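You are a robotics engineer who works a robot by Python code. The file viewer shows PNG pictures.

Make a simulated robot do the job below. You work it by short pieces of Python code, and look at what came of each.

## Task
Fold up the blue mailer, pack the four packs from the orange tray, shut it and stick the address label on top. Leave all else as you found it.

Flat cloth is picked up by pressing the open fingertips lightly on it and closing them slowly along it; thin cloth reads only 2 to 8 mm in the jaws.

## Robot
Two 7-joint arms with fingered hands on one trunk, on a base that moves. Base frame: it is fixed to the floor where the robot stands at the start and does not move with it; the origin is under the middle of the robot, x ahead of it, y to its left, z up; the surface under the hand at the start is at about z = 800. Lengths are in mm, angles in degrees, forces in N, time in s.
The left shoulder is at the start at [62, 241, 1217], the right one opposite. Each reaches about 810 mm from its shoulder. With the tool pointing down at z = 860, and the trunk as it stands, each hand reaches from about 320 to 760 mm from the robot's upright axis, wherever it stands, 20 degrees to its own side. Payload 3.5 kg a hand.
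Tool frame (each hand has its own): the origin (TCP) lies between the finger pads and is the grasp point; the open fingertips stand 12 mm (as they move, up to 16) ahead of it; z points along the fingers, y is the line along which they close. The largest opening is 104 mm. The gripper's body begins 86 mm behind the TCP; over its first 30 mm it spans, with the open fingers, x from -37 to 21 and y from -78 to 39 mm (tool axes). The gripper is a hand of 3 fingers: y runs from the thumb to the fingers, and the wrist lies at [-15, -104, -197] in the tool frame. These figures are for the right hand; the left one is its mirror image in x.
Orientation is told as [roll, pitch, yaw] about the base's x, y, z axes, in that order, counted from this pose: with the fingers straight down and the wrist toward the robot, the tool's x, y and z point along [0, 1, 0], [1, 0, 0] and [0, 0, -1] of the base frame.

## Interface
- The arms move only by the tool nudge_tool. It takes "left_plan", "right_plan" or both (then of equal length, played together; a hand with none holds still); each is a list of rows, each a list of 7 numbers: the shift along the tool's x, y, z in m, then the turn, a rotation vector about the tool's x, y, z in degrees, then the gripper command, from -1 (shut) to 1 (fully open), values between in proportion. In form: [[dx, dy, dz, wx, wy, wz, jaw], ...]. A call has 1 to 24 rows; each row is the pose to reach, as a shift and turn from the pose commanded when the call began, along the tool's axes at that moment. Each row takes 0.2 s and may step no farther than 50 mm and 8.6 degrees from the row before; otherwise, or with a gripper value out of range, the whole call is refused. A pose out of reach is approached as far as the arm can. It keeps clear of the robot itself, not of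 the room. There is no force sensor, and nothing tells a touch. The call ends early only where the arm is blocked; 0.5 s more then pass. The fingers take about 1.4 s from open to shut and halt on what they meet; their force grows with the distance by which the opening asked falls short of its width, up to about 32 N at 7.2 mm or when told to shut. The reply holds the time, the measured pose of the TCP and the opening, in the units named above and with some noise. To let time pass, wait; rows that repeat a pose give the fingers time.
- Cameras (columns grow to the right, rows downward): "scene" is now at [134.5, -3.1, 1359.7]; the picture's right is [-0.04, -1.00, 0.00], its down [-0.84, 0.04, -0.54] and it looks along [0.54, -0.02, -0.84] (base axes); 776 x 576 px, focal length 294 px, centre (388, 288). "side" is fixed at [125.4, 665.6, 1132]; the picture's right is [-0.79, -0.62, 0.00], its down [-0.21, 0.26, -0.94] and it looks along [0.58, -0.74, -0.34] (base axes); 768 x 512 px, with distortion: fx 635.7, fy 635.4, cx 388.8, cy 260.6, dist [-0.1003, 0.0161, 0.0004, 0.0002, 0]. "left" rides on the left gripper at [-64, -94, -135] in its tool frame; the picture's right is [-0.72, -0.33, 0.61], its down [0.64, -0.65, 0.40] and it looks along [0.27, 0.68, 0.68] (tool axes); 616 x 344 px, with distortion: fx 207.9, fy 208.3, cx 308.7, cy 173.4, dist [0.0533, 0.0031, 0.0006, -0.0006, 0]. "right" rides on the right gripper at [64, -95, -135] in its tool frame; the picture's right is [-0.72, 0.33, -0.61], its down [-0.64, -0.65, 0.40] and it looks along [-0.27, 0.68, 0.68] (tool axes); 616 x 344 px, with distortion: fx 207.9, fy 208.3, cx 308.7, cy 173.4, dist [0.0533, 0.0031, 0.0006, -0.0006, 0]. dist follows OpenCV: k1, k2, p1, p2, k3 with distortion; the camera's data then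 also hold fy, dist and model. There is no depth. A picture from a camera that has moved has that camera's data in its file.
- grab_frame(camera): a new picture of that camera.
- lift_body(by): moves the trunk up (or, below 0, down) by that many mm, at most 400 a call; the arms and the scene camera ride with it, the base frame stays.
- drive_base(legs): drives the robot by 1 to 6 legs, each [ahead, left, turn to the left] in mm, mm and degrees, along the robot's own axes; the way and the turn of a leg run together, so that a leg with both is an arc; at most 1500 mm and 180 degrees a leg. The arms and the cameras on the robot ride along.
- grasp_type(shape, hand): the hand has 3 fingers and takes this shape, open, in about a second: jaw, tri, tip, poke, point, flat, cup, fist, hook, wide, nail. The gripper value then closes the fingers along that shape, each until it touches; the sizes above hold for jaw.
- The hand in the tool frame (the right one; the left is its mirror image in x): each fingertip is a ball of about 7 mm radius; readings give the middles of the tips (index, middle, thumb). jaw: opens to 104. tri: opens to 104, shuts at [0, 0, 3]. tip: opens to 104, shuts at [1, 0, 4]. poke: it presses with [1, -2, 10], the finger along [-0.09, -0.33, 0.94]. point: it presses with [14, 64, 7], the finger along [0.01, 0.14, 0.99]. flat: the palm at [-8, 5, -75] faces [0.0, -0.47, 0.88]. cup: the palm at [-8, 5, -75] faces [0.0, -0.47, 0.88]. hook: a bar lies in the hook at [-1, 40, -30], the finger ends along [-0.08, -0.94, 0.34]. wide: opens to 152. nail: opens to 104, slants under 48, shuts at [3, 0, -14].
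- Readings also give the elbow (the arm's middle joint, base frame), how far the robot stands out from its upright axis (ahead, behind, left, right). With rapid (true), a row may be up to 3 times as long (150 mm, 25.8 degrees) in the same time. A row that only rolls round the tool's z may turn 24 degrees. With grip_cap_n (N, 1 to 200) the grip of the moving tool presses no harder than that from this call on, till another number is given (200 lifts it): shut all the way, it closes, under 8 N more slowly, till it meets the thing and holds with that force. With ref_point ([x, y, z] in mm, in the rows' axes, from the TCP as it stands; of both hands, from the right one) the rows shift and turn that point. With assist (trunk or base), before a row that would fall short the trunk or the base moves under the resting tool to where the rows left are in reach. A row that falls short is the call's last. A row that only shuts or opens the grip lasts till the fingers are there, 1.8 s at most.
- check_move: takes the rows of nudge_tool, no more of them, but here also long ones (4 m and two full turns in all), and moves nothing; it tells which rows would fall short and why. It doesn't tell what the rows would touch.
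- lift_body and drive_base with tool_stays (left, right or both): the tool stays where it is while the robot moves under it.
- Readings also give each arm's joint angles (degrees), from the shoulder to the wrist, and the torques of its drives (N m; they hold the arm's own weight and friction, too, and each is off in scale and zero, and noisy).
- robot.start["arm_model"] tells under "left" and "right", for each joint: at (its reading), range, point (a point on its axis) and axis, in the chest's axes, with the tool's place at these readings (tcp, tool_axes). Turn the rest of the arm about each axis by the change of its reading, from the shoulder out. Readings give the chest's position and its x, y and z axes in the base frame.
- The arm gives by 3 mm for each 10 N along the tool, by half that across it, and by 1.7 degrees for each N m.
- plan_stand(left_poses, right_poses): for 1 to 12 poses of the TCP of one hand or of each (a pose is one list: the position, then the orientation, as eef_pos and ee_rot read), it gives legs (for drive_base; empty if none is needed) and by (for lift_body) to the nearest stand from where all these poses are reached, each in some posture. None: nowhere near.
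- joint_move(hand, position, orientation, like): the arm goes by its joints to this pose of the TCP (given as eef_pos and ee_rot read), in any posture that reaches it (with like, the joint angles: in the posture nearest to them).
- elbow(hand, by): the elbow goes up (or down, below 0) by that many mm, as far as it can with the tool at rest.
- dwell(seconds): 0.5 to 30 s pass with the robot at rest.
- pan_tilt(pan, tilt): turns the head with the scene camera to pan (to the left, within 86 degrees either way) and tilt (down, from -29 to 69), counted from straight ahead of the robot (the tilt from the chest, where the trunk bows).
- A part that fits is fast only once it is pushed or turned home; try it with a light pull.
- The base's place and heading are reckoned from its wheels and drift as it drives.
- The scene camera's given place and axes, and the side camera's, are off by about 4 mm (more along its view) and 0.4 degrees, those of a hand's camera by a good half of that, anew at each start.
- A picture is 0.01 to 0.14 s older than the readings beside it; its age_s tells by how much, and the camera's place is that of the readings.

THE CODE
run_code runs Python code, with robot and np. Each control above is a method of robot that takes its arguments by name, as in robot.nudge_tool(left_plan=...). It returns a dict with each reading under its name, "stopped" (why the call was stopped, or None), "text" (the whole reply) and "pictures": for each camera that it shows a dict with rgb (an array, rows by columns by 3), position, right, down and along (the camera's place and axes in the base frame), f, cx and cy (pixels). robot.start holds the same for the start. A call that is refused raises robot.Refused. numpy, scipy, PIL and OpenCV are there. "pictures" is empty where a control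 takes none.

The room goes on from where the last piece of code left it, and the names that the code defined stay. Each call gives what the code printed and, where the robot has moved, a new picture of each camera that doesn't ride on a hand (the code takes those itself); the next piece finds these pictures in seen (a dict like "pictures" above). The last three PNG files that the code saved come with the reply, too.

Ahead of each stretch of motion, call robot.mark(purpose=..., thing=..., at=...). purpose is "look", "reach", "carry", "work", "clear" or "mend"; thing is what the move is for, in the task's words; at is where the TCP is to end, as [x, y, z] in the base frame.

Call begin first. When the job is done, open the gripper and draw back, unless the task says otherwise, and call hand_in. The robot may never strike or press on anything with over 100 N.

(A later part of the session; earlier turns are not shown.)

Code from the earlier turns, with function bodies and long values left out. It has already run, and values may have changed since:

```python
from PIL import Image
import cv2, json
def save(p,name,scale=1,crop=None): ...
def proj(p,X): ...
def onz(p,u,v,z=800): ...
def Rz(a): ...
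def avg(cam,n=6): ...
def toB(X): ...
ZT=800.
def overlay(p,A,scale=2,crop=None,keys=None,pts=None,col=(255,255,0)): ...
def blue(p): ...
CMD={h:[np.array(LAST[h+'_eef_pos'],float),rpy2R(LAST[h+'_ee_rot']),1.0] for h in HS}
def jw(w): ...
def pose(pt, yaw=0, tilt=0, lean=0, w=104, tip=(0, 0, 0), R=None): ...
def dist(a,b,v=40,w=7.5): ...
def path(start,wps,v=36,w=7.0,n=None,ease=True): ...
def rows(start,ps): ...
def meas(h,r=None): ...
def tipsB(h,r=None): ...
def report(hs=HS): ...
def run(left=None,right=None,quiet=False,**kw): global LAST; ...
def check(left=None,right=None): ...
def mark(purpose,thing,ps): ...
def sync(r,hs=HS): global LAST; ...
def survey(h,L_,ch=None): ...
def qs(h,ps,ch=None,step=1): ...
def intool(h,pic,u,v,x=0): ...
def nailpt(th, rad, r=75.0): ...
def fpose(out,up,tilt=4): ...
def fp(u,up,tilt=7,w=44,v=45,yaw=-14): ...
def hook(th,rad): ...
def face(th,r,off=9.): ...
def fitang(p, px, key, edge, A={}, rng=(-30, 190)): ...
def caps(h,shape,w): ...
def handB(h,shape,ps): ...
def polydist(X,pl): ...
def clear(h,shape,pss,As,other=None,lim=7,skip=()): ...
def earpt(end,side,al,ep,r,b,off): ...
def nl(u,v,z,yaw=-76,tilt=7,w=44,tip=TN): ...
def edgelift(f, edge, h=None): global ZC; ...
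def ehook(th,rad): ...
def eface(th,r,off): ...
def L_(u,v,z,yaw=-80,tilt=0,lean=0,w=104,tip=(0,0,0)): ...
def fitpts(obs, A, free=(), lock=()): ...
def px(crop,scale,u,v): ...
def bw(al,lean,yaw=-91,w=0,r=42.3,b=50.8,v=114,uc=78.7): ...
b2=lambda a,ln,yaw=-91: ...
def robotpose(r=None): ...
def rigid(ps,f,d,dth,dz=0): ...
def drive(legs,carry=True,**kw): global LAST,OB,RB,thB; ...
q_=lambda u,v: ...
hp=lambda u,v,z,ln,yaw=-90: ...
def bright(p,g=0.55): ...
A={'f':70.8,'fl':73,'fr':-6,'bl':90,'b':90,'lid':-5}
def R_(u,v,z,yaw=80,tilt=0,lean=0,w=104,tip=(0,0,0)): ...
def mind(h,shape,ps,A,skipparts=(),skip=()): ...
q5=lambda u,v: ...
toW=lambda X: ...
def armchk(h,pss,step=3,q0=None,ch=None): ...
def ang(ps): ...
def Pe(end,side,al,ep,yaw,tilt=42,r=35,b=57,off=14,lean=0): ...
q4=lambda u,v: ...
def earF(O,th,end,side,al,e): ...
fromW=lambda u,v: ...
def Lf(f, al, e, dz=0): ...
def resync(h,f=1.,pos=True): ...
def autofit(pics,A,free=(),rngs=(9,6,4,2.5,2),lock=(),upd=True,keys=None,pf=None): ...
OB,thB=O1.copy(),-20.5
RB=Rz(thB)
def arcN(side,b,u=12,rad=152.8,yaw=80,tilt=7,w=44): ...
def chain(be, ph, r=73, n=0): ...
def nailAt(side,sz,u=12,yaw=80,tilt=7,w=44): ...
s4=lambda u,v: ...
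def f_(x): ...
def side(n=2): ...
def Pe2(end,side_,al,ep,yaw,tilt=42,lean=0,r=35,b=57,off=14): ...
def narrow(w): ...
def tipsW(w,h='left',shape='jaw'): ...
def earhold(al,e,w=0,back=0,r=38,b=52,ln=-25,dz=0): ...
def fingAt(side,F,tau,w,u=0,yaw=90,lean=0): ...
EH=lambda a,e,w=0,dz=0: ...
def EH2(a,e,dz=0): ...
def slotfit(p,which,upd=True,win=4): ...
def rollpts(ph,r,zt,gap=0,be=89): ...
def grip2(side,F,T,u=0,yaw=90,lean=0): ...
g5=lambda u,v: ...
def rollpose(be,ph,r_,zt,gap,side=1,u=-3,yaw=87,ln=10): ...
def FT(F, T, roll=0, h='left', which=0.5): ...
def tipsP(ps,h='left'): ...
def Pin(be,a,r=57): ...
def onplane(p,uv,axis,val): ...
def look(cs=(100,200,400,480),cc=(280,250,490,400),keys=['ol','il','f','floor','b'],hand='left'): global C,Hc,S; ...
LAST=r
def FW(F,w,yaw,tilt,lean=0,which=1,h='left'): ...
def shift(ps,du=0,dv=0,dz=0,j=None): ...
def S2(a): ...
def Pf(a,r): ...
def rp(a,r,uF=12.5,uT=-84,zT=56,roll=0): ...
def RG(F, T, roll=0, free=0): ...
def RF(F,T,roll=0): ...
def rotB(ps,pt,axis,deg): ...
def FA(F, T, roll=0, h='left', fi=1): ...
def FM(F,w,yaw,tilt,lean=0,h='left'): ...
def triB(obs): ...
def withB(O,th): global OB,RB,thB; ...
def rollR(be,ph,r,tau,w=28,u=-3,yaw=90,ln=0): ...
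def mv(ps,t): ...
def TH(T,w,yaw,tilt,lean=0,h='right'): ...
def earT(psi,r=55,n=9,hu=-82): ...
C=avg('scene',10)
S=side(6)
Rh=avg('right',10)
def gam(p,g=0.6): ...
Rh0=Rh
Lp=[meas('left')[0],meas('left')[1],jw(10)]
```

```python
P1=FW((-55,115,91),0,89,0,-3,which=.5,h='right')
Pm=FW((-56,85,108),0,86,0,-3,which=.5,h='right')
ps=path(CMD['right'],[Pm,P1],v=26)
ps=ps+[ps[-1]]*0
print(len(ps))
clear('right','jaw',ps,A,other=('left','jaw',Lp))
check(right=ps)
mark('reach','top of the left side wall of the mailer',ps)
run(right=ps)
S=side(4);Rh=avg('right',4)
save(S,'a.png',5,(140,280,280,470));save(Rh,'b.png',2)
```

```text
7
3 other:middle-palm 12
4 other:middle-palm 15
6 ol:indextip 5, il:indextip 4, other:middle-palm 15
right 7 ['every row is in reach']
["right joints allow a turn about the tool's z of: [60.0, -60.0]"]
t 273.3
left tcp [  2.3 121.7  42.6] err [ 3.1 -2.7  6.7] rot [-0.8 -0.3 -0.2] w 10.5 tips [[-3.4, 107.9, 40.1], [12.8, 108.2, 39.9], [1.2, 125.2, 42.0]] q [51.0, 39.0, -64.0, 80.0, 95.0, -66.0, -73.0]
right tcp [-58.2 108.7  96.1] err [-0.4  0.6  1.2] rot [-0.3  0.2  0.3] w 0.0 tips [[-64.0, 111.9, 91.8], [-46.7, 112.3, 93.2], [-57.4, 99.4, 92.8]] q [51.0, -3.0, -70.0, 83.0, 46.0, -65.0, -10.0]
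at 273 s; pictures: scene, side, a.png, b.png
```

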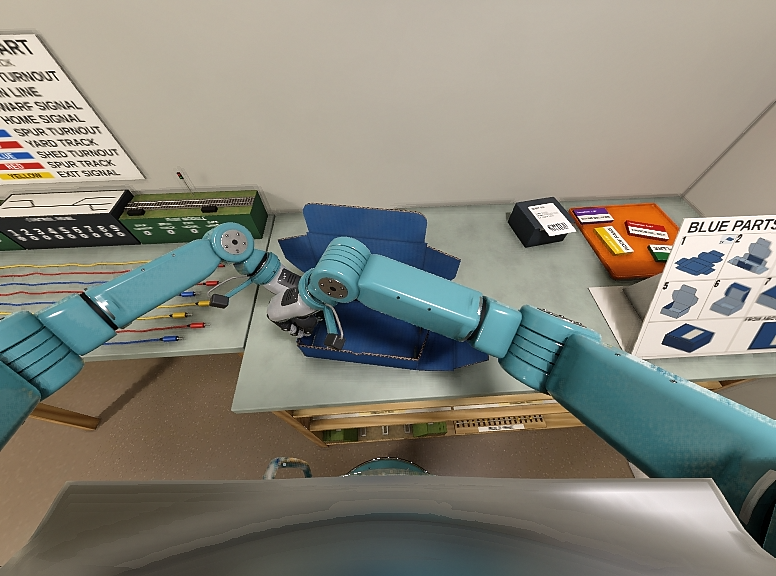

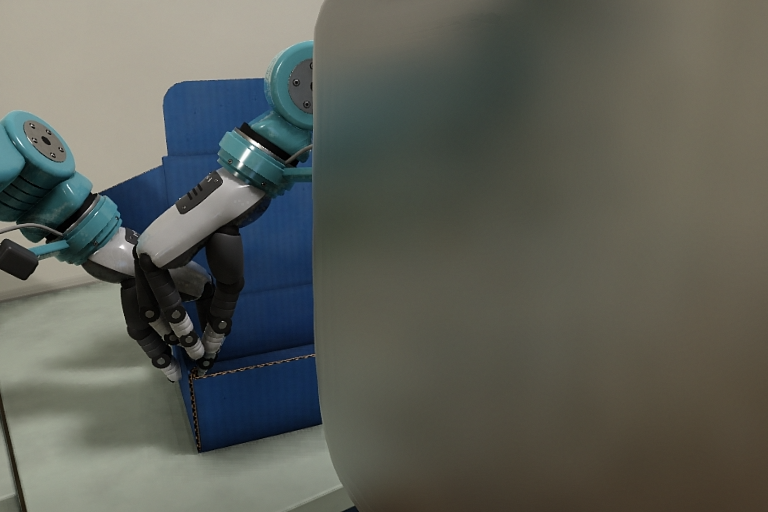

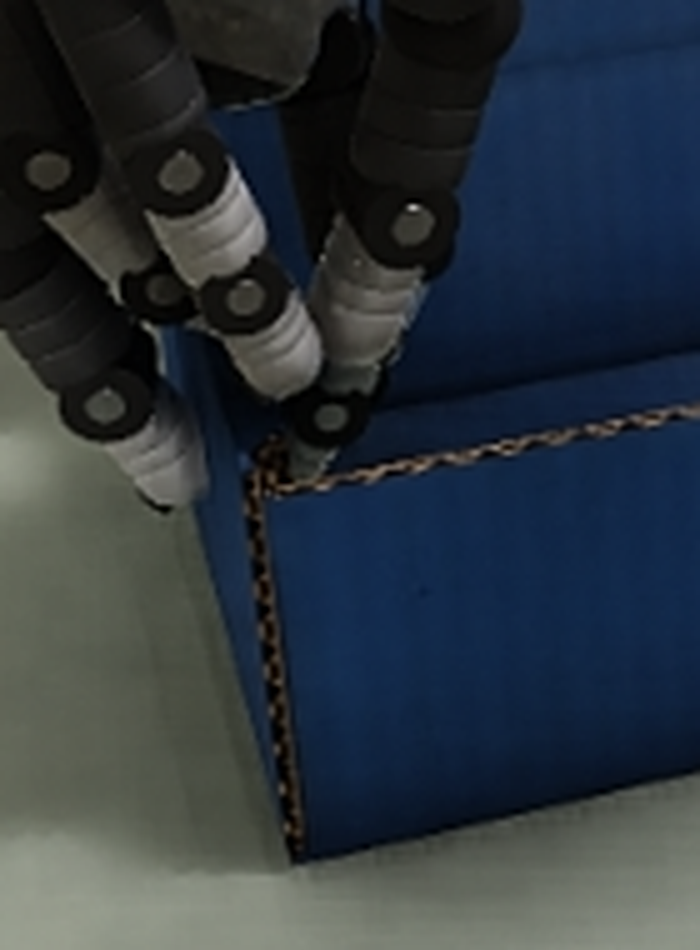

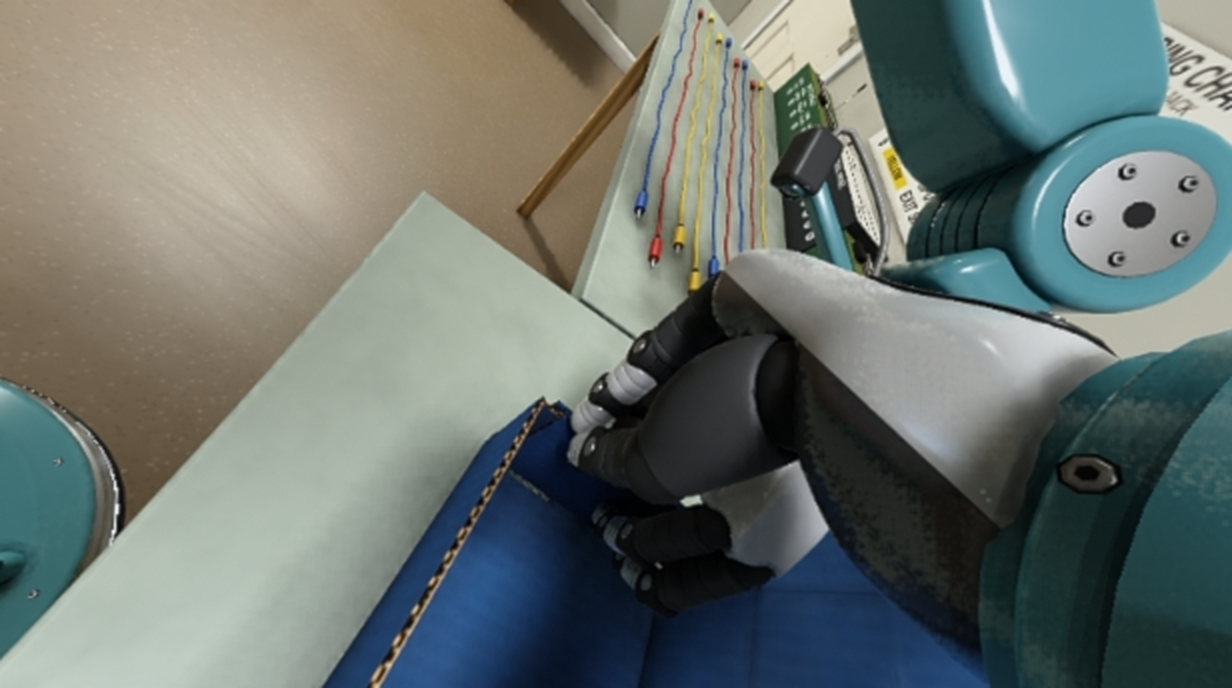

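```python
tipR=np.mean(np.array(LAST['right_fingertips'])[:2],0);print(tipR)
Pa=pose((-56,117,89),89,7,-3,w=0,tip=tipR)
Pb=pose((-56,117,82),89,7,-3,w=0,tip=tipR)
Pc=pose((-56,117,73),89,7,-3,w=0,tip=tipR)
clear('right','jaw',[Pa,Pb],A,other=('left','jaw',Lp),skip=('il','ol','fl'))
ps=[Pa,shift(Pa,dz=-3),Pb,shift(Pb,dz=-5),Pc]
mark('work','top of the left side wall of the mailer',ps)
run(right=ps)
S=side(4);Rh=avg('right',4)
save(S,'a.png',5,(140,280,280,470));save(gam(Rh),'b.png',8,(225,180,335,290))
```

```text
[-2.6  3.5  3.7]
["right joints allow a turn about the tool's z of: [50.0, -70.0]"]
t 274.8
left tcp [  2.3 121.7  42.5] err [ 3.1 -2.7  6.6] rot [-0.6 -0.4 -0.2] w 10.5 tips [[-3.5, 107.9, 39.9], [12.8, 108.1, 39.7], [1.1, 125.2, 41.9]] q [51.0, 39.0, -64.0, 80.0, 95.0, -66.0, -74.0]
right tcp [-56.6 115.4  88.3] err [ 2.2  2.2 12.2] rot [ 0.9 -0.5  0.2] w 0.0 tips [[-62.0, 115.9, 85.3], [-45.1, 112.7, 87.5], [-54.7, 109.8, 85.5]] q [47.0, -0.0, -69.0, 84.0, 46.0, -55.0, -14.0]
at 275 s; pictures: scene, side, a.png, b.png
```

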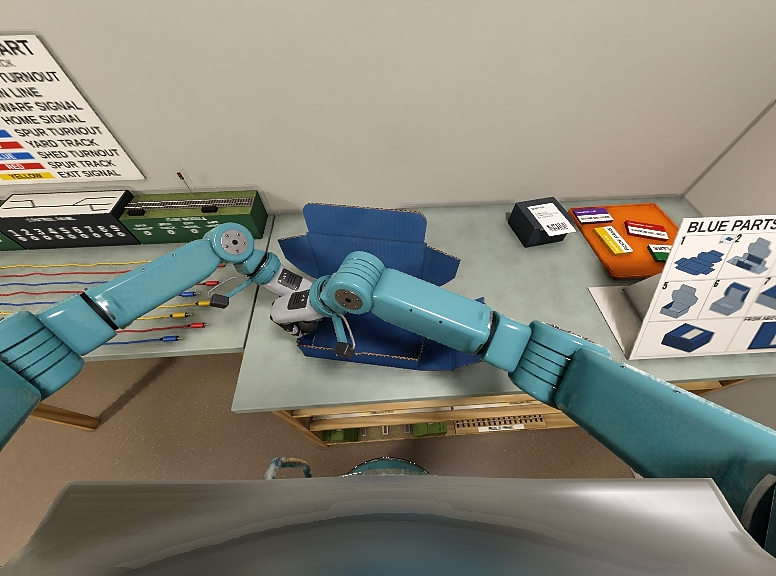

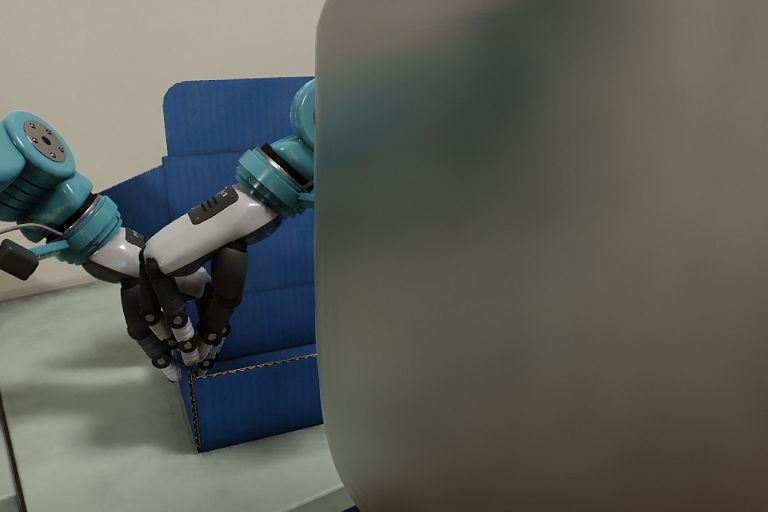

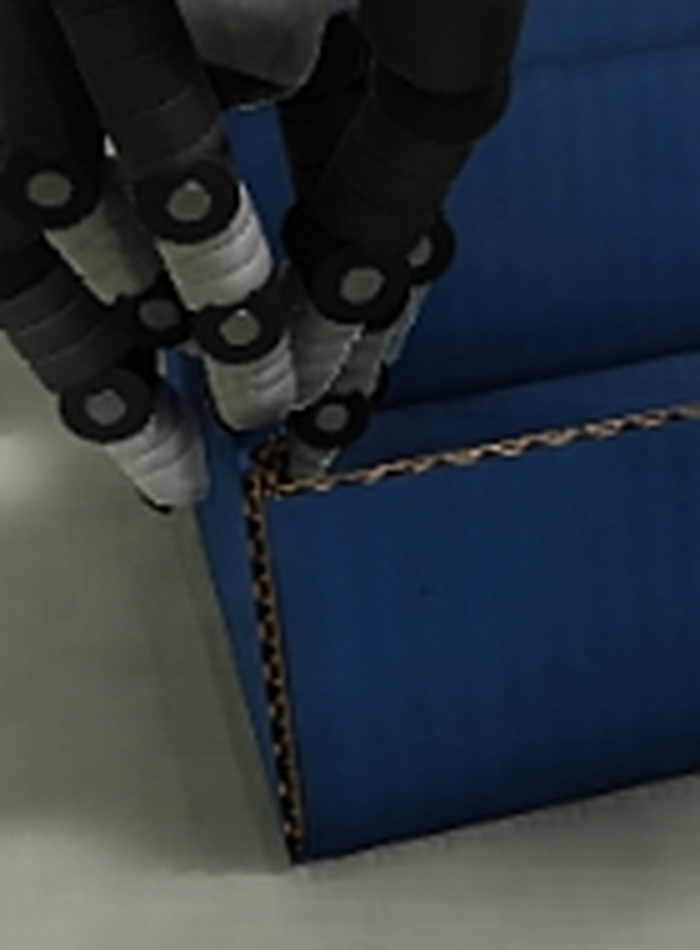

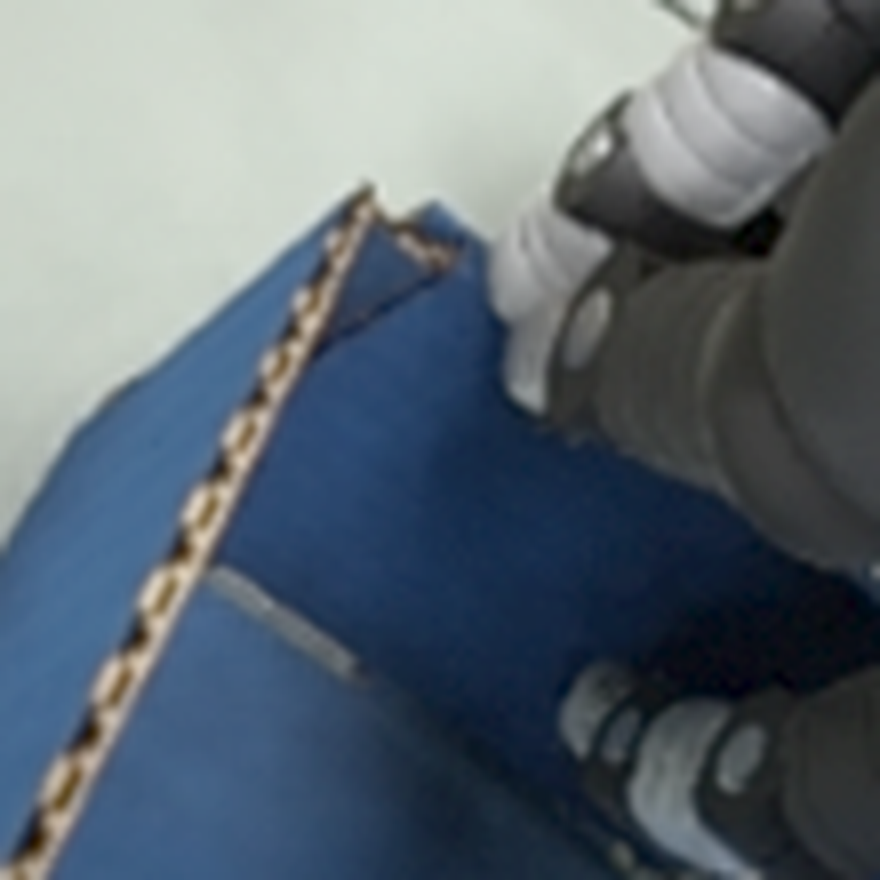

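```python
S40=S;R40=Rh
ps=[shift(CMD['right'],dz=-3.5),shift(CMD['right'],dz=-7)]
run(right=ps)
S=side(8);Rh=avg('right',4)
cr=(175,345,225,400)
im=np.hstack([np.array(Image.fromarray(gam(x)['rgb']).crop(cr).resize((600,660),Image.LANCZOS)) for x in (S40,S)])
save(im,'a.png');save(gam(Rh),'b.png',8,(225,180,335,290));print(LAST['text'][:300])
```

```text
["right joints allow a turn about the tool's z of: [50.0, -60.0]"]
t 275.4
left tcp [  2.2 121.6  42.5] err [ 3.  -2.8  6.6] rot [-0.6 -0.4 -0.2] w 10.4 tips [[-3.5, 107.8, 39.9], [12.7, 108.1, 39.7], [1.0, 125.1, 41.9]] q [51.0, 39.0, -64.0, 80.0, 95.0, -66.0, -74.0]
right tcp [-56.2 115.6  87.8] err [ 2.7  2.5 18.7] rot [ 1.1 -0.6  0.2] w 0.0 tips [[-63.0, 117.9, 83.0], [-44.7, 112.9, 87.0], [-54.3, 111.3, 83.9]] q [47.0, -0.0, -69.0, 84.0, 46.0, -55.0, -14.0]
t: 275.4
left_eef_pos: [603.1, 377.5, 842.5]
left_ee_rot: [0.3, -0.3, -118.4]
left_grip_width: 10.4
left_shape: jaw
left_fingertips: [[-5.6, 13.8, 2.6], [10.6, 13.4, 2.9], [-1.2, -3.5, 0.6]]
left_joint angles: [51.2, 39.4, -63.9, 80.1, 94.7, -65.6, -73.5]
left_joint torques: [4.36, 1.65, 1.4, 1.46,
at 275 s; pictures: scene, side, a.png, b.png
```

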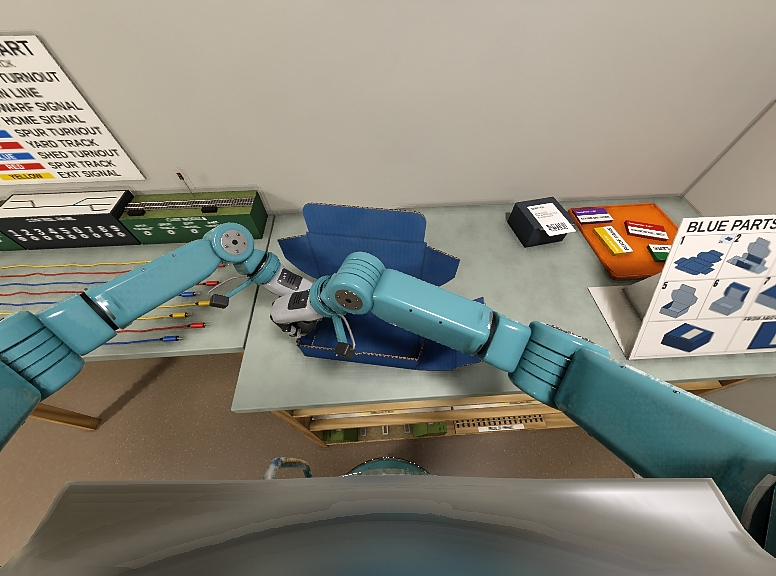

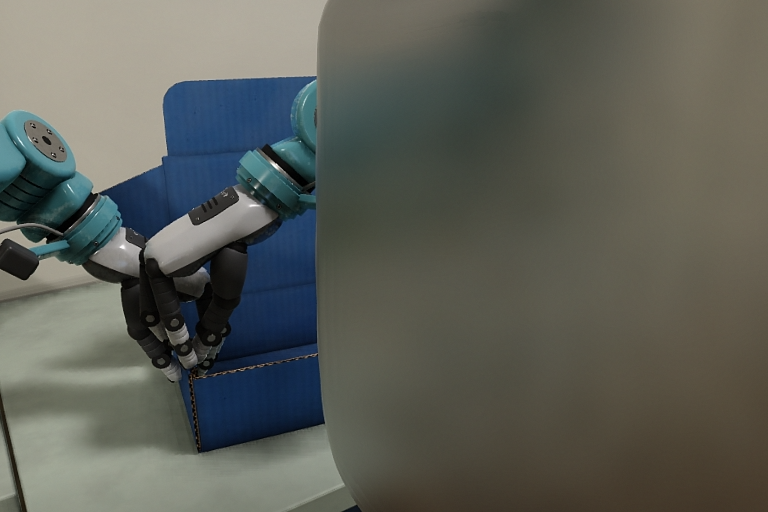

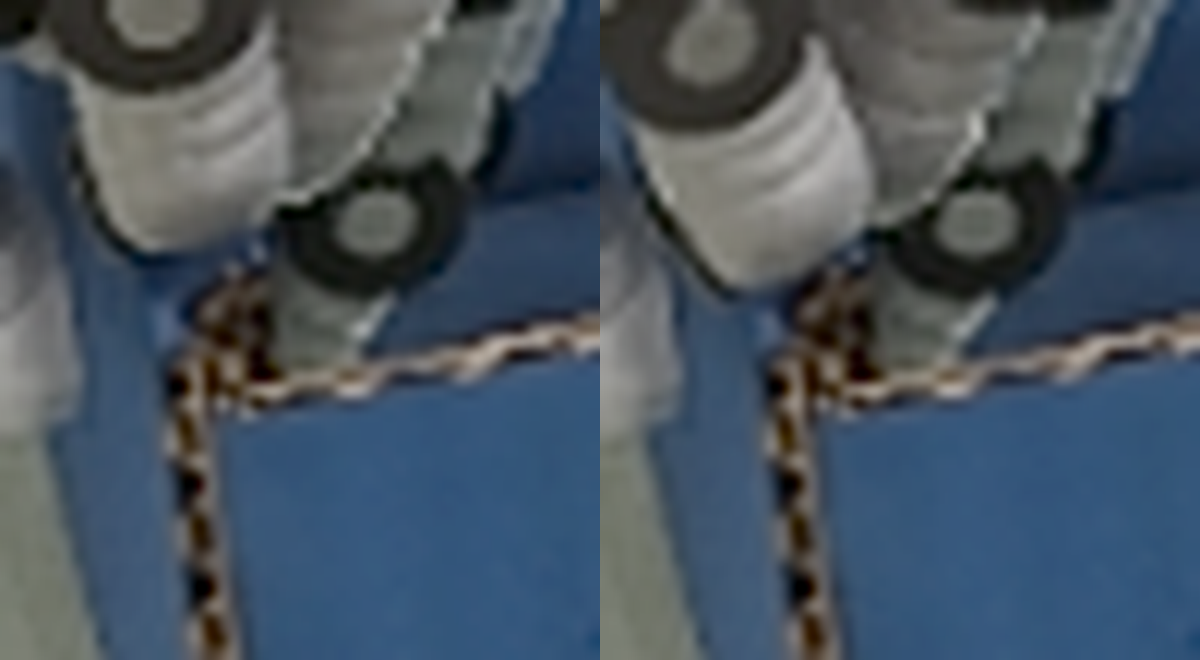

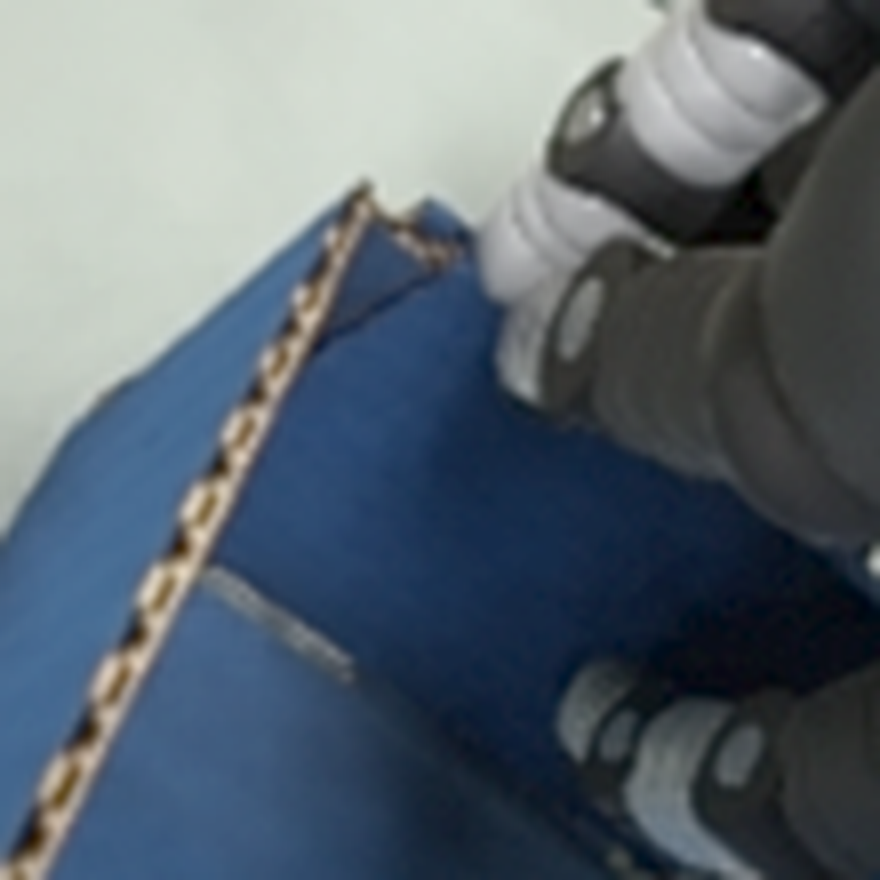

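```python
Rh=avg('right',16);R60=Rh
save(gam(Rh,.5),'a.png',22,(243,238,288,278))
save(gam(Rh,.45),'b.png',12,(265,255,345,325))
save(gam(Rh0,.5),'c.png',24,(243,138,285,172))
for p in (Rh,Rh0): print(toB(p['position'])-[0,0,ZT])
```

```text
[-131.52490879    3.74819356  204.8       ]
[-123.51388517 -100.0705114   243.1       ]
at 275 s; pictures: a.png, b.png, c.png
```

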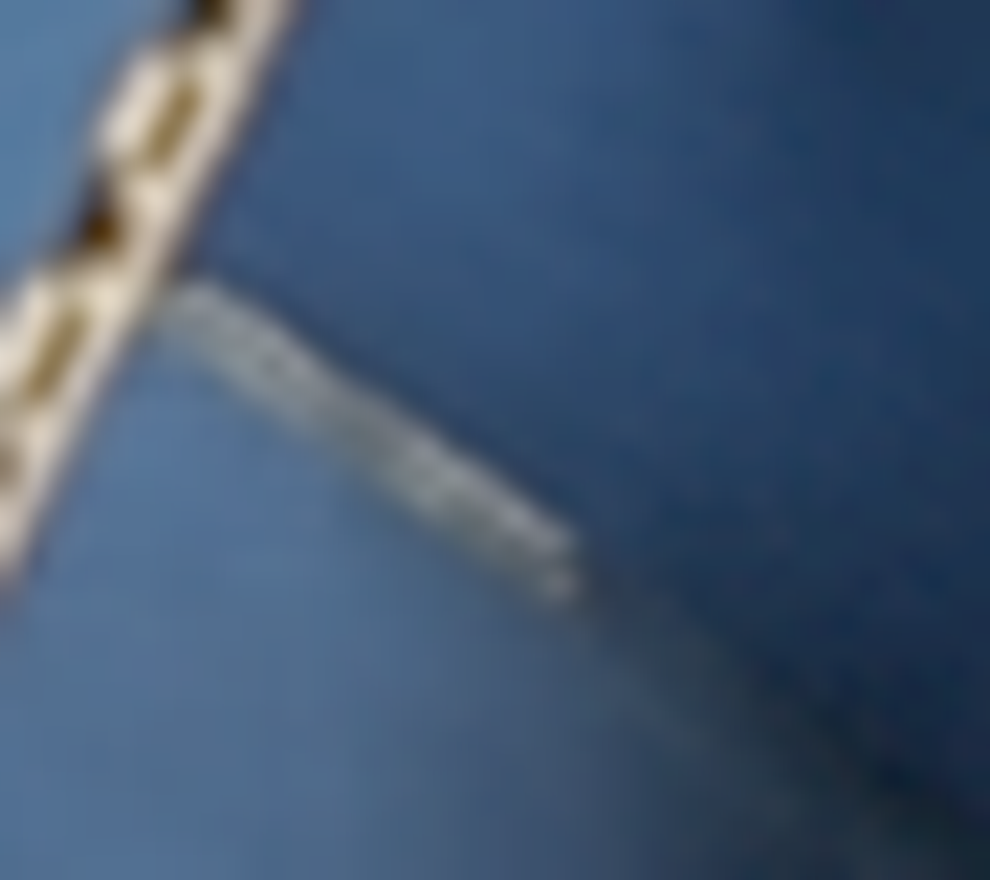

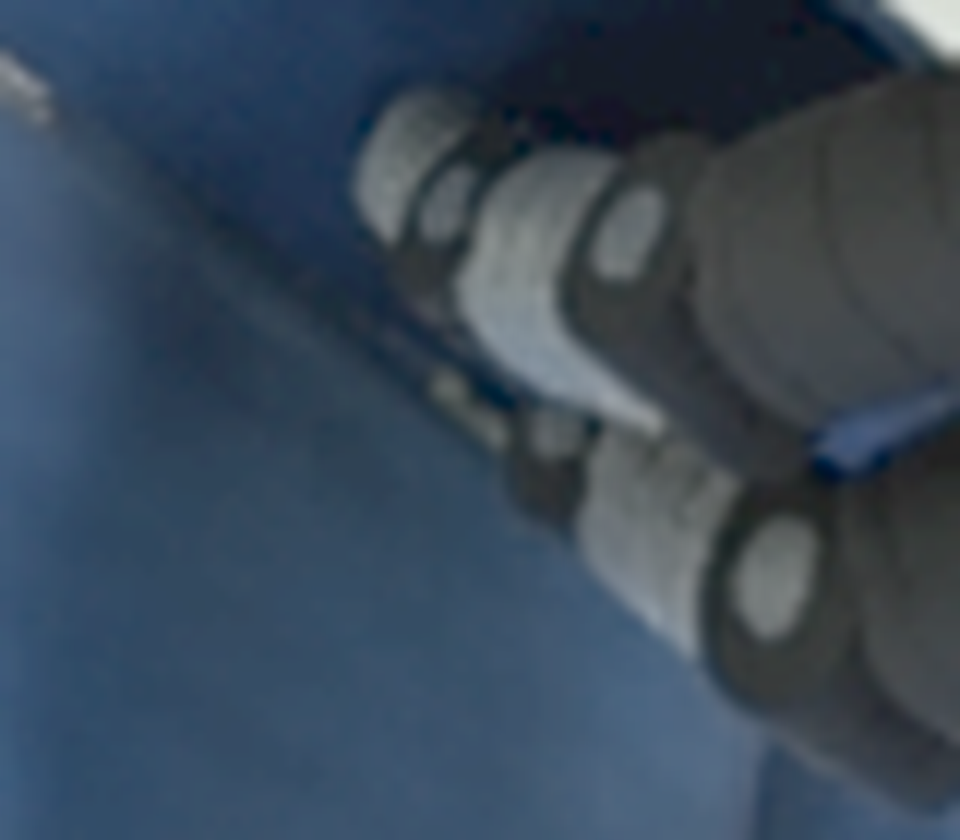

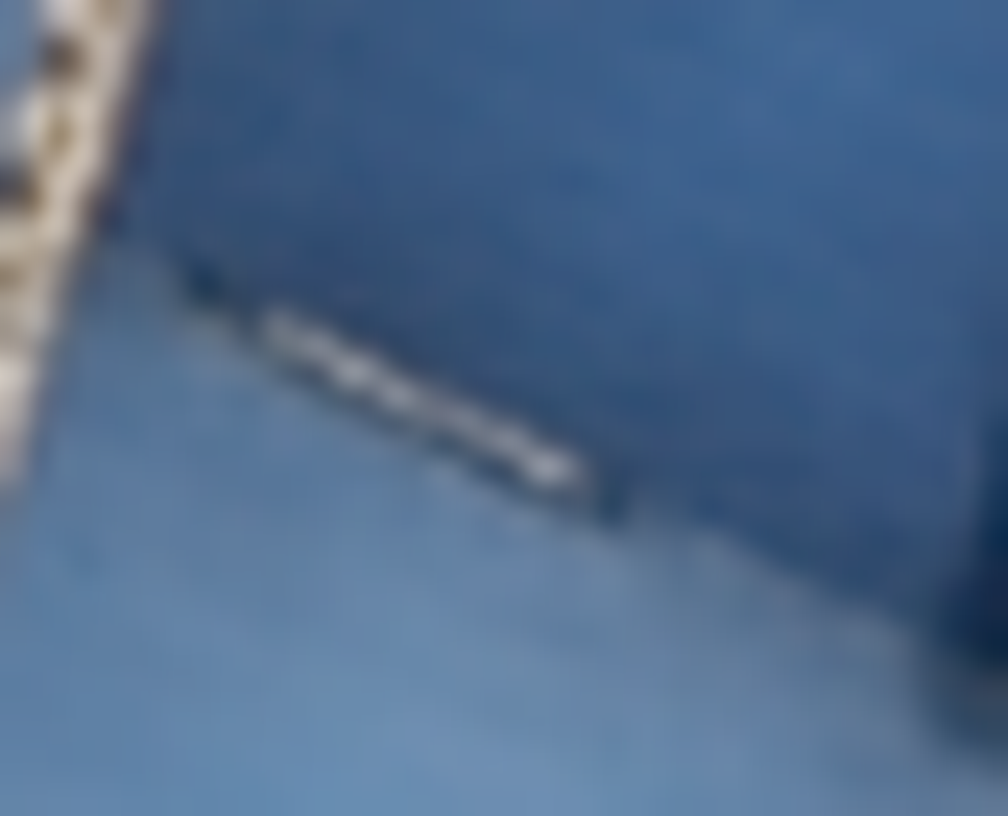

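```python
st=robot.start['pictures']
print(st.keys())
save(st['side'],'a.png',1.5)
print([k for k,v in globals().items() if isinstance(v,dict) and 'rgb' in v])
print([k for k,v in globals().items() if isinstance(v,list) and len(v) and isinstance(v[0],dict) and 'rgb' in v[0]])
```

```text
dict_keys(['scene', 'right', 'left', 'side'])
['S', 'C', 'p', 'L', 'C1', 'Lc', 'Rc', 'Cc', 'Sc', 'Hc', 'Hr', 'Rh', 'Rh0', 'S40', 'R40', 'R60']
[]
at 275 s; pictures: a.png
```

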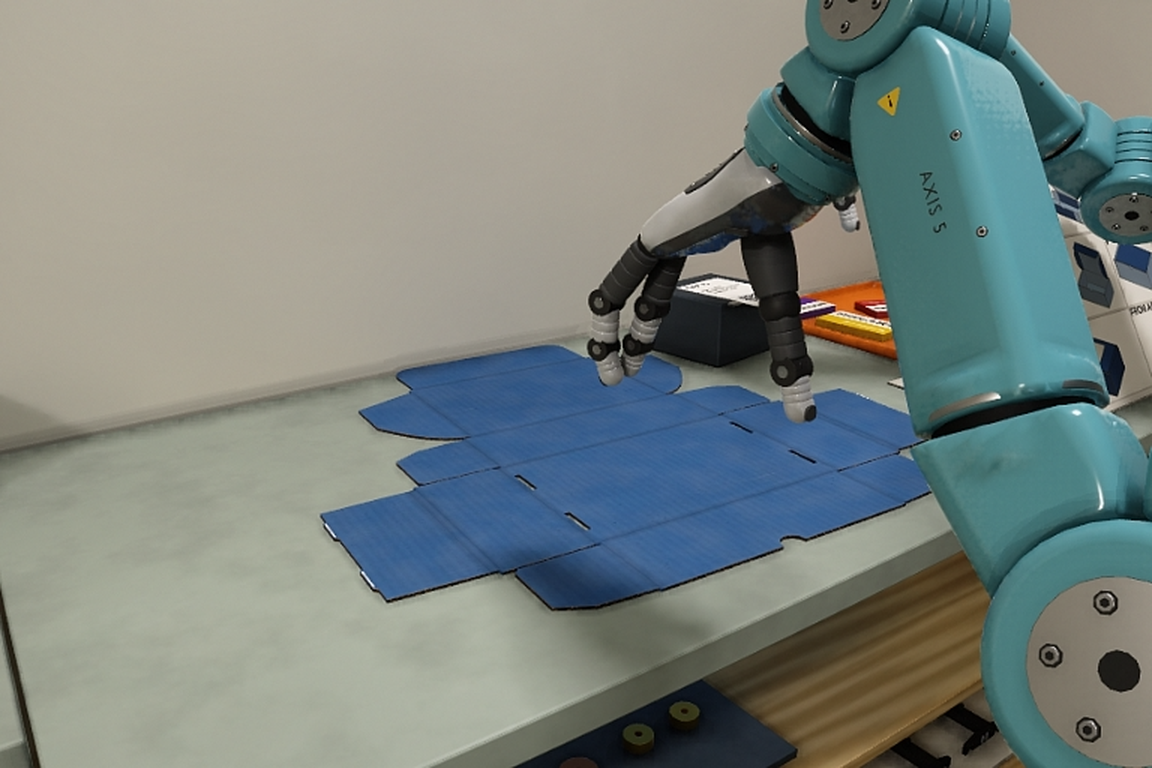

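```python
save(gam(st['side'],.8),'a.png',14,(205,335,275,405))
save(gam(st['side'],.8),'b.png',14,(335,305,405,365))
save(st['left'],'c.png',2)
```

```text
at 275 s; pictures: a.png, b.png, c.png
```

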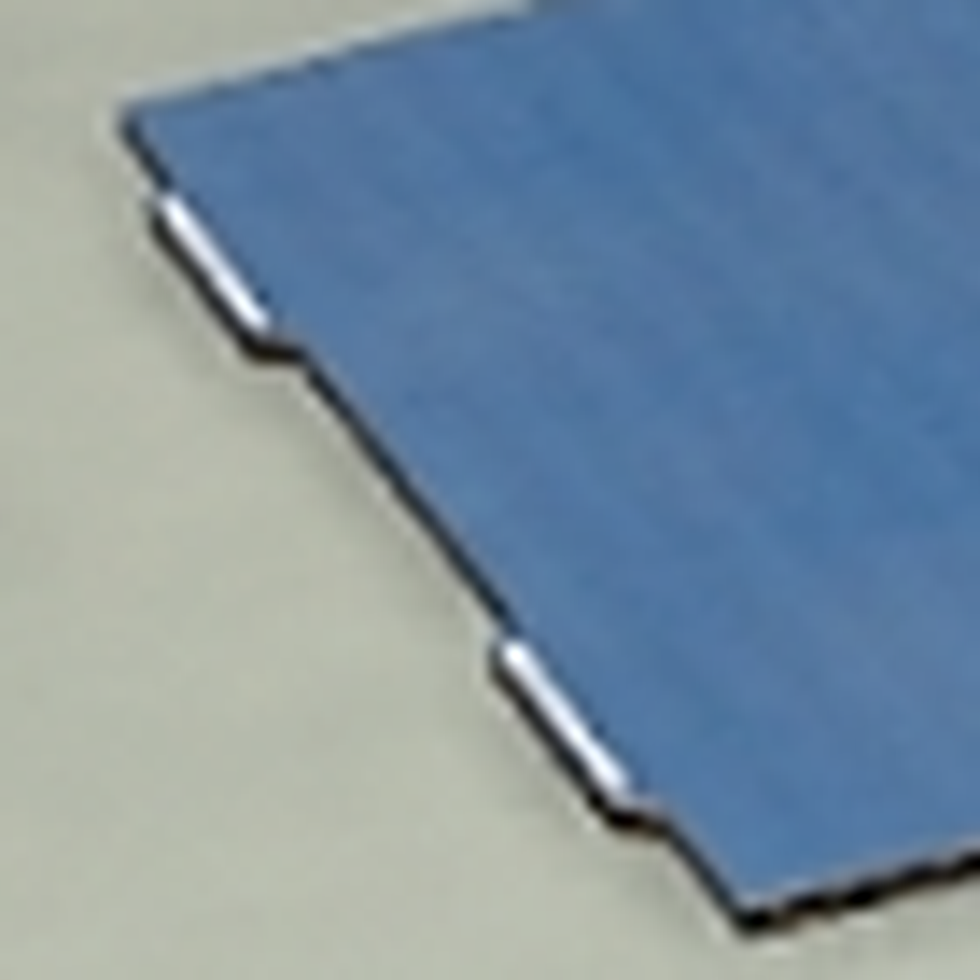

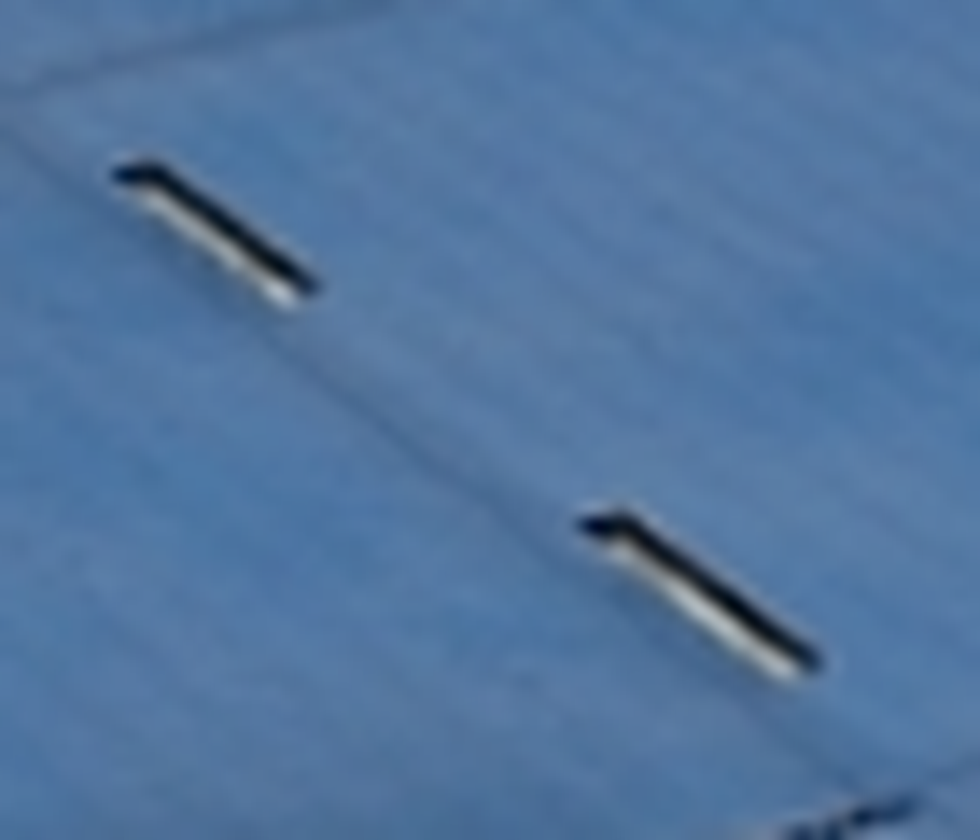

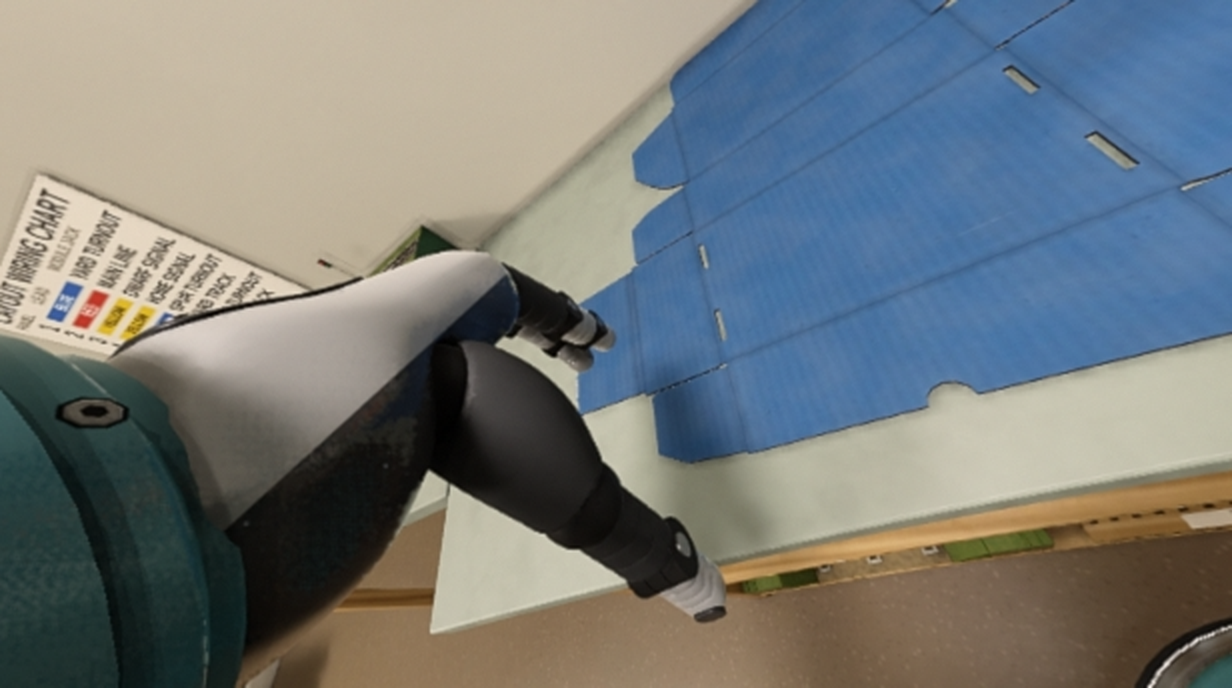

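```python
def rect(p,f,ar,br,step=.1):
    a=np.arange(ar[0],ar[1],step);b=np.arange(br[0],br[1],step if br[1]>br[0] else -step)
    AA,BB=np.meshgrid(a,b);X=f(AA.ravel(),BB.ravel())
    uv=proj(p,(X+[0,0,ZT])@RB.T+OB).astype(np.float32)
    return cv2.remap(p['rgb'],uv[:,0].reshape(AA.shape),uv[:,1].reshape(AA.shape),cv2.INTER_CUBIC),a,b
import matplotlib
matplotlib.use('Agg')
import matplotlib.pyplot as plt
fig,ax=plt.subplots(3,2,figsize=(14,10),gridspec_kw={'width_ratios':[3,1.4]})
for i,p in enumerate((Rh0,R40,R60)):
    im,a,b=rect(p,lambda u,z:np.c_[u,np.full_like(u,112.),z],(-75,45),(20,-20),.15)
    ax[i,0].imshow((im/255.)**.55,extent=(a[0],a[-1],b[-1],b[0]))
    for lo,hi in ((-48,-34),(-20,-10)):
        m=(a>lo)&(a<hi);ax[i,1].plot(im[:,m,0].mean(1),b,label=f'R {lo}');ax[i,1].plot(im[:,m,2].mean(1),b,'--',label=f'B {lo}')
    ax[i,1].grid();ax[i,1].legend()
plt.tight_layout();plt.savefig('a.png',dpi=90);plt.close()
```

```text
Traceback (most recent call last):
  File "code184", line 6, in <module>
    import matplotlib
ModuleNotFoundError: No module named 'matplotlib'
at 275 s; pictures: none, as the robot has not moved
```

```python
ims=[]
for i,p in enumerate((Rh0,R40,R60)):
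    im,a,b=rect(p,lambda u,z:np.c_[u,np.full_like(u,112.),z],(-75,45),(15,-17),.1)
    g=(255*(im/255.)**.55).astype(np.uint8).copy()
    for z in (10,0,-10): 
        y=int((15-z)*10);g[y,::6]=(255,255,0)
    ims.append(g)
    m=(a>-46)&(a<-34);m2=(a>-20)&(a<-10)
    print(i)
    print(' z',b[30:250:7].round(1).tolist())
    print(' R',im[:,m,0].mean(1)[30:250:7].round().astype(int).tolist())
    print(' B',im[:,m,2].mean(1)[30:250:7].round().astype(int).tolist())
    print(' R2',im[:,m2,0].mean(1)[30:250:7].round().astype(int).tolist())
    print(' B2',im[:,m2,2].mean(1)[30:250:7].round().astype(int).tolist())
save(np.vstack(ims),'a.png')
```

```text
0
 z [12.0, 11.3, 10.6, 9.9, 9.2, 8.5, 7.8, 7.1, 6.4, 5.7, 5.0, 4.3, 3.6, 2.9, 2.2, 1.5, 0.8, 0.1, -0.6, -1.3, -2.0, -2.7, -3.4, -4.1, -4.8, -5.5, -6.2, -6.9, -7.6, -8.3, -9.0, -9.7]
 R [11, 11, 11, 11, 11, 11, 11, 11, 10, 9, 10, 13, 19, 29, 41, 52, 55, 49, 38, 28, 24, 24, 28, 32, 34, 35, 34, 34, 33, 33, 33, 33]
 B [55, 54, 53, 52, 51, 51, 50, 48, 46, 44, 43, 43, 46, 54, 64, 73, 76, 71, 61, 54, 53, 58, 67, 75, 82, 86, 89, 91, 93, 94, 95, 95]
 R2 [11, 11, 11, 11, 11, 11, 11, 11, 11, 10, 9, 10, 12, 15, 20, 24, 27, 29, 30, 30, 30, 31, 31, 32, 34, 35, 36, 37, 37, 38, 38, 38]
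 B2 [55, 55, 54, 54, 53, 53, 52, 52, 51, 50, 50, 51, 53, 57, 62, 67, 71, 74, 76, 78, 79, 81, 83, 85, 87, 89, 91, 93, 94, 96, 97, 98]
1
 z [12.0, 11.3, 10.6, 9.9, 9.2, 8.5, 7.8, 7.1, 6.4, 5.7, 5.0, 4.3, 3.6, 2.9, 2.2, 1.5, 0.8, 0.1, -0.6, -1.3, -2.0, -2.7, -3.4, -4.1, -4.8, -5.5, -6.2, -6.9, -7.6, -8.3, -9.0, -9.7]
 R [10, 10, 10, 10, 9, 9, 9, 13, 23, 37, 52, 63, 66, 64, 60, 57, 54, 49, 42, 36, 31, 29, 28, 28, 28, 28, 28, 28, 29, 29, 30, 31]
 B [45, 45, 45, 44, 42, 40, 39, 40, 46, 58, 70, 78, 79, 76, 74, 73, 73, 73, 72, 71, 72, 74, 77, 80, 82, 84, 85, 86, 87, 87, 88, 88]
 R2 [3, 3, 3, 3, 3, 3, 3, 3, 4, 5, 6, 6, 7, 7, 8, 8, 9, 9, 10, 11, 12, 13, 13, 14, 13, 13, 13, 14, 14, 14, 15, 15]
 B2 [22, 21, 21, 21, 20, 20, 20, 20, 20, 20, 21, 22, 23, 24, 25, 26, 27, 28, 30, 32, 34, 35, 37, 38, 38, 39, 40, 41, 42, 44, 45, 47]
2
 z [12.0, 11.3, 10.6, 9.9, 9.2, 8.5, 7.8, 7.1, 6.4, 5.7, 5.0, 4.3, 3.6, 2.9, 2.2, 1.5, 0.8, 0.1, -0.6, -1.3, -2.0, -2.7, -3.4, -4.1, -4.8, -5.5, -6.2, -6.9, -7.6, -8.3, -9.0, -9.7]
 R [12, 11, 11, 11, 11, 12, 12, 12, 12, 11, 10, 10, 13, 20, 32, 46, 56, 60, 59, 57, 56, 54, 51, 45, 39, 34, 31, 30, 30, 31, 32, 34]
 B [52, 52, 51, 51, 50, 50, 49, 49, 48, 46, 43, 40, 41, 45, 54, 64, 72, 74, 72, 71, 72, 74, 75, 75, 74, 74, 75, 77, 79, 81, 82, 84]
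 R2 [4, 4, 3, 3, 4, 4, 4, 4, 4, 4, 4, 4, 4, 4, 5, 6, 7, 7, 8, 8, 9, 9, 10, 11, 12, 13, 13, 14, 14, 14, 14, 15]
 B2 [24, 23, 23, 23, 23, 23, 23, 23, 22, 22, 22, 21, 21, 22, 22, 23, 23, 24, 25, 26, 26, 28, 29, 31, 33, 35, 37, 39, 41, 42, 43, 45]
at 275 s; pictures: a.png
```

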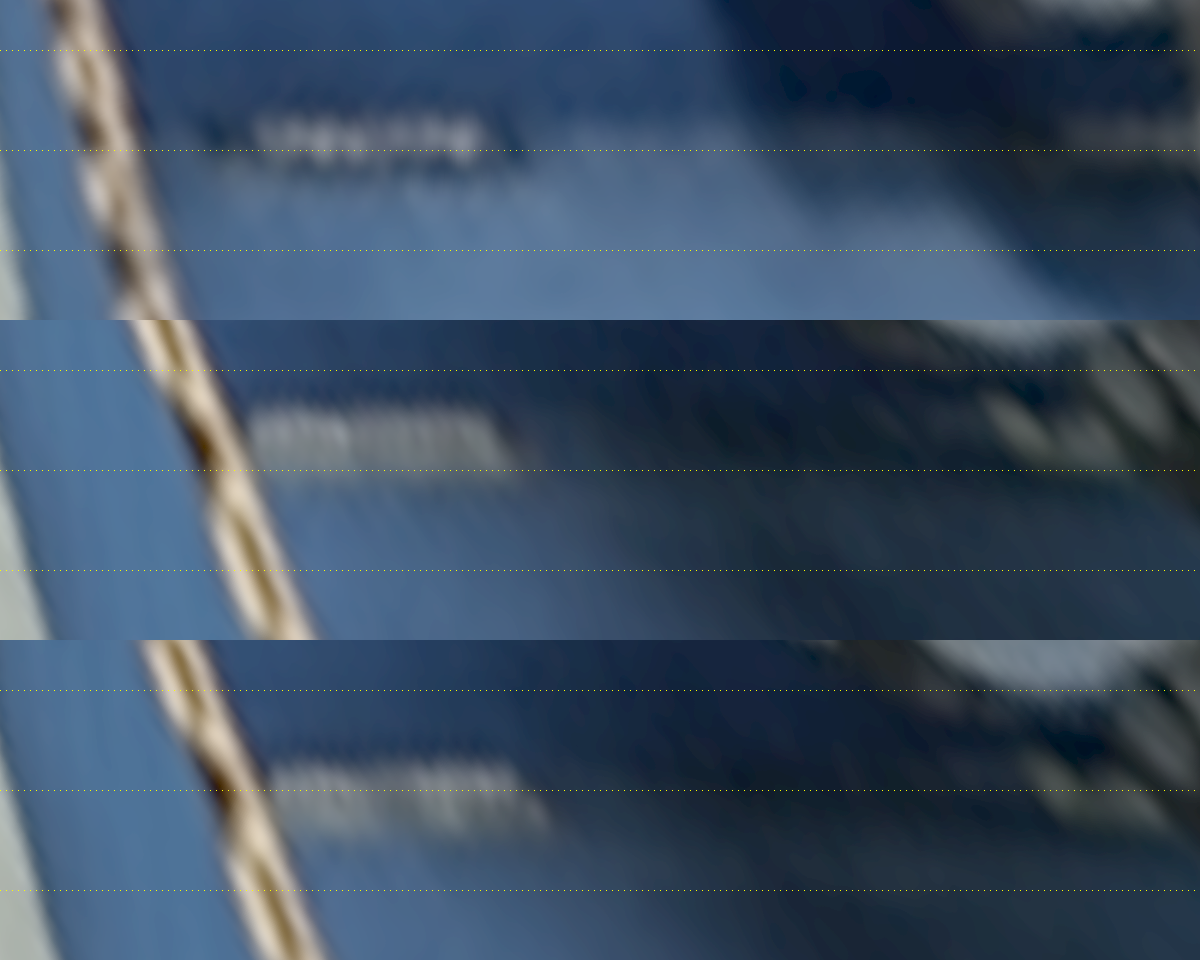

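```python
p=st['left']
a_=onz(p,506.5,35,803);b_=onz(p,559,78,803);e=(a_-b_);e/=np.linalg.norm(e);n=np.cross([0,0,1],e);print(a_,b_,e,p['position'])
def rectW(p,o,e,n,ar,br,step=.1):
    a=np.arange(ar[0],ar[1],step);b=np.arange(br[0],br[1],step)
    AA,BB=np.meshgrid(a,b);X=o+AA.ravel()[:,None]*e+BB.ravel()[:,None]*n
    uv=proj(p,X).astype(np.float32)
    return cv2.remap(p['rgb'],uv[:,0].reshape(AA.shape),uv[:,1].reshape(AA.shape),cv2.INTER_CUBIC)
i1=rectW(p,b_,e,n,(-25,105),(-15,15))
print('view dir',(b_-p['position'])@e,(b_-p['position'])@n,(b_-p['position'])[2])
p=st['side']
a2=onz(p,335+210/14,305+235/14,803);b2=onz(p,335+700/14,305+600/14,803);e2=(a2-b2);e2/=np.linalg.norm(e2);n2=np.cross([0,0,1],e2)
i2=rectW(p,b2,e2,n2,(-25,105),(-15,15))
print('view dir',(b2-p['position'])@e2,(b2-p['position'])@n2,(b2-p['position'])[2])
i3=rectW(p,b2,e2,n2,(-25,105),(145,175))
im=np.vstack([i1,i2,i3]).copy()
im[::50,::8]=(255,255,0)
save(im,'a.png')
```

```text
[535.82750808 -75.03360607 803.        ] [445.25727394 -41.72598136 803.        ] [ 0.93854585 -0.3451546   0.        ] [ 303.   150.2 1086.4]
view dir 199.75910838158066 -131.0305801239633 -283.4000000000001
view dir 537.4474153889187 -333.38389271772877 -329.0
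at 275 s; pictures: a.png
```

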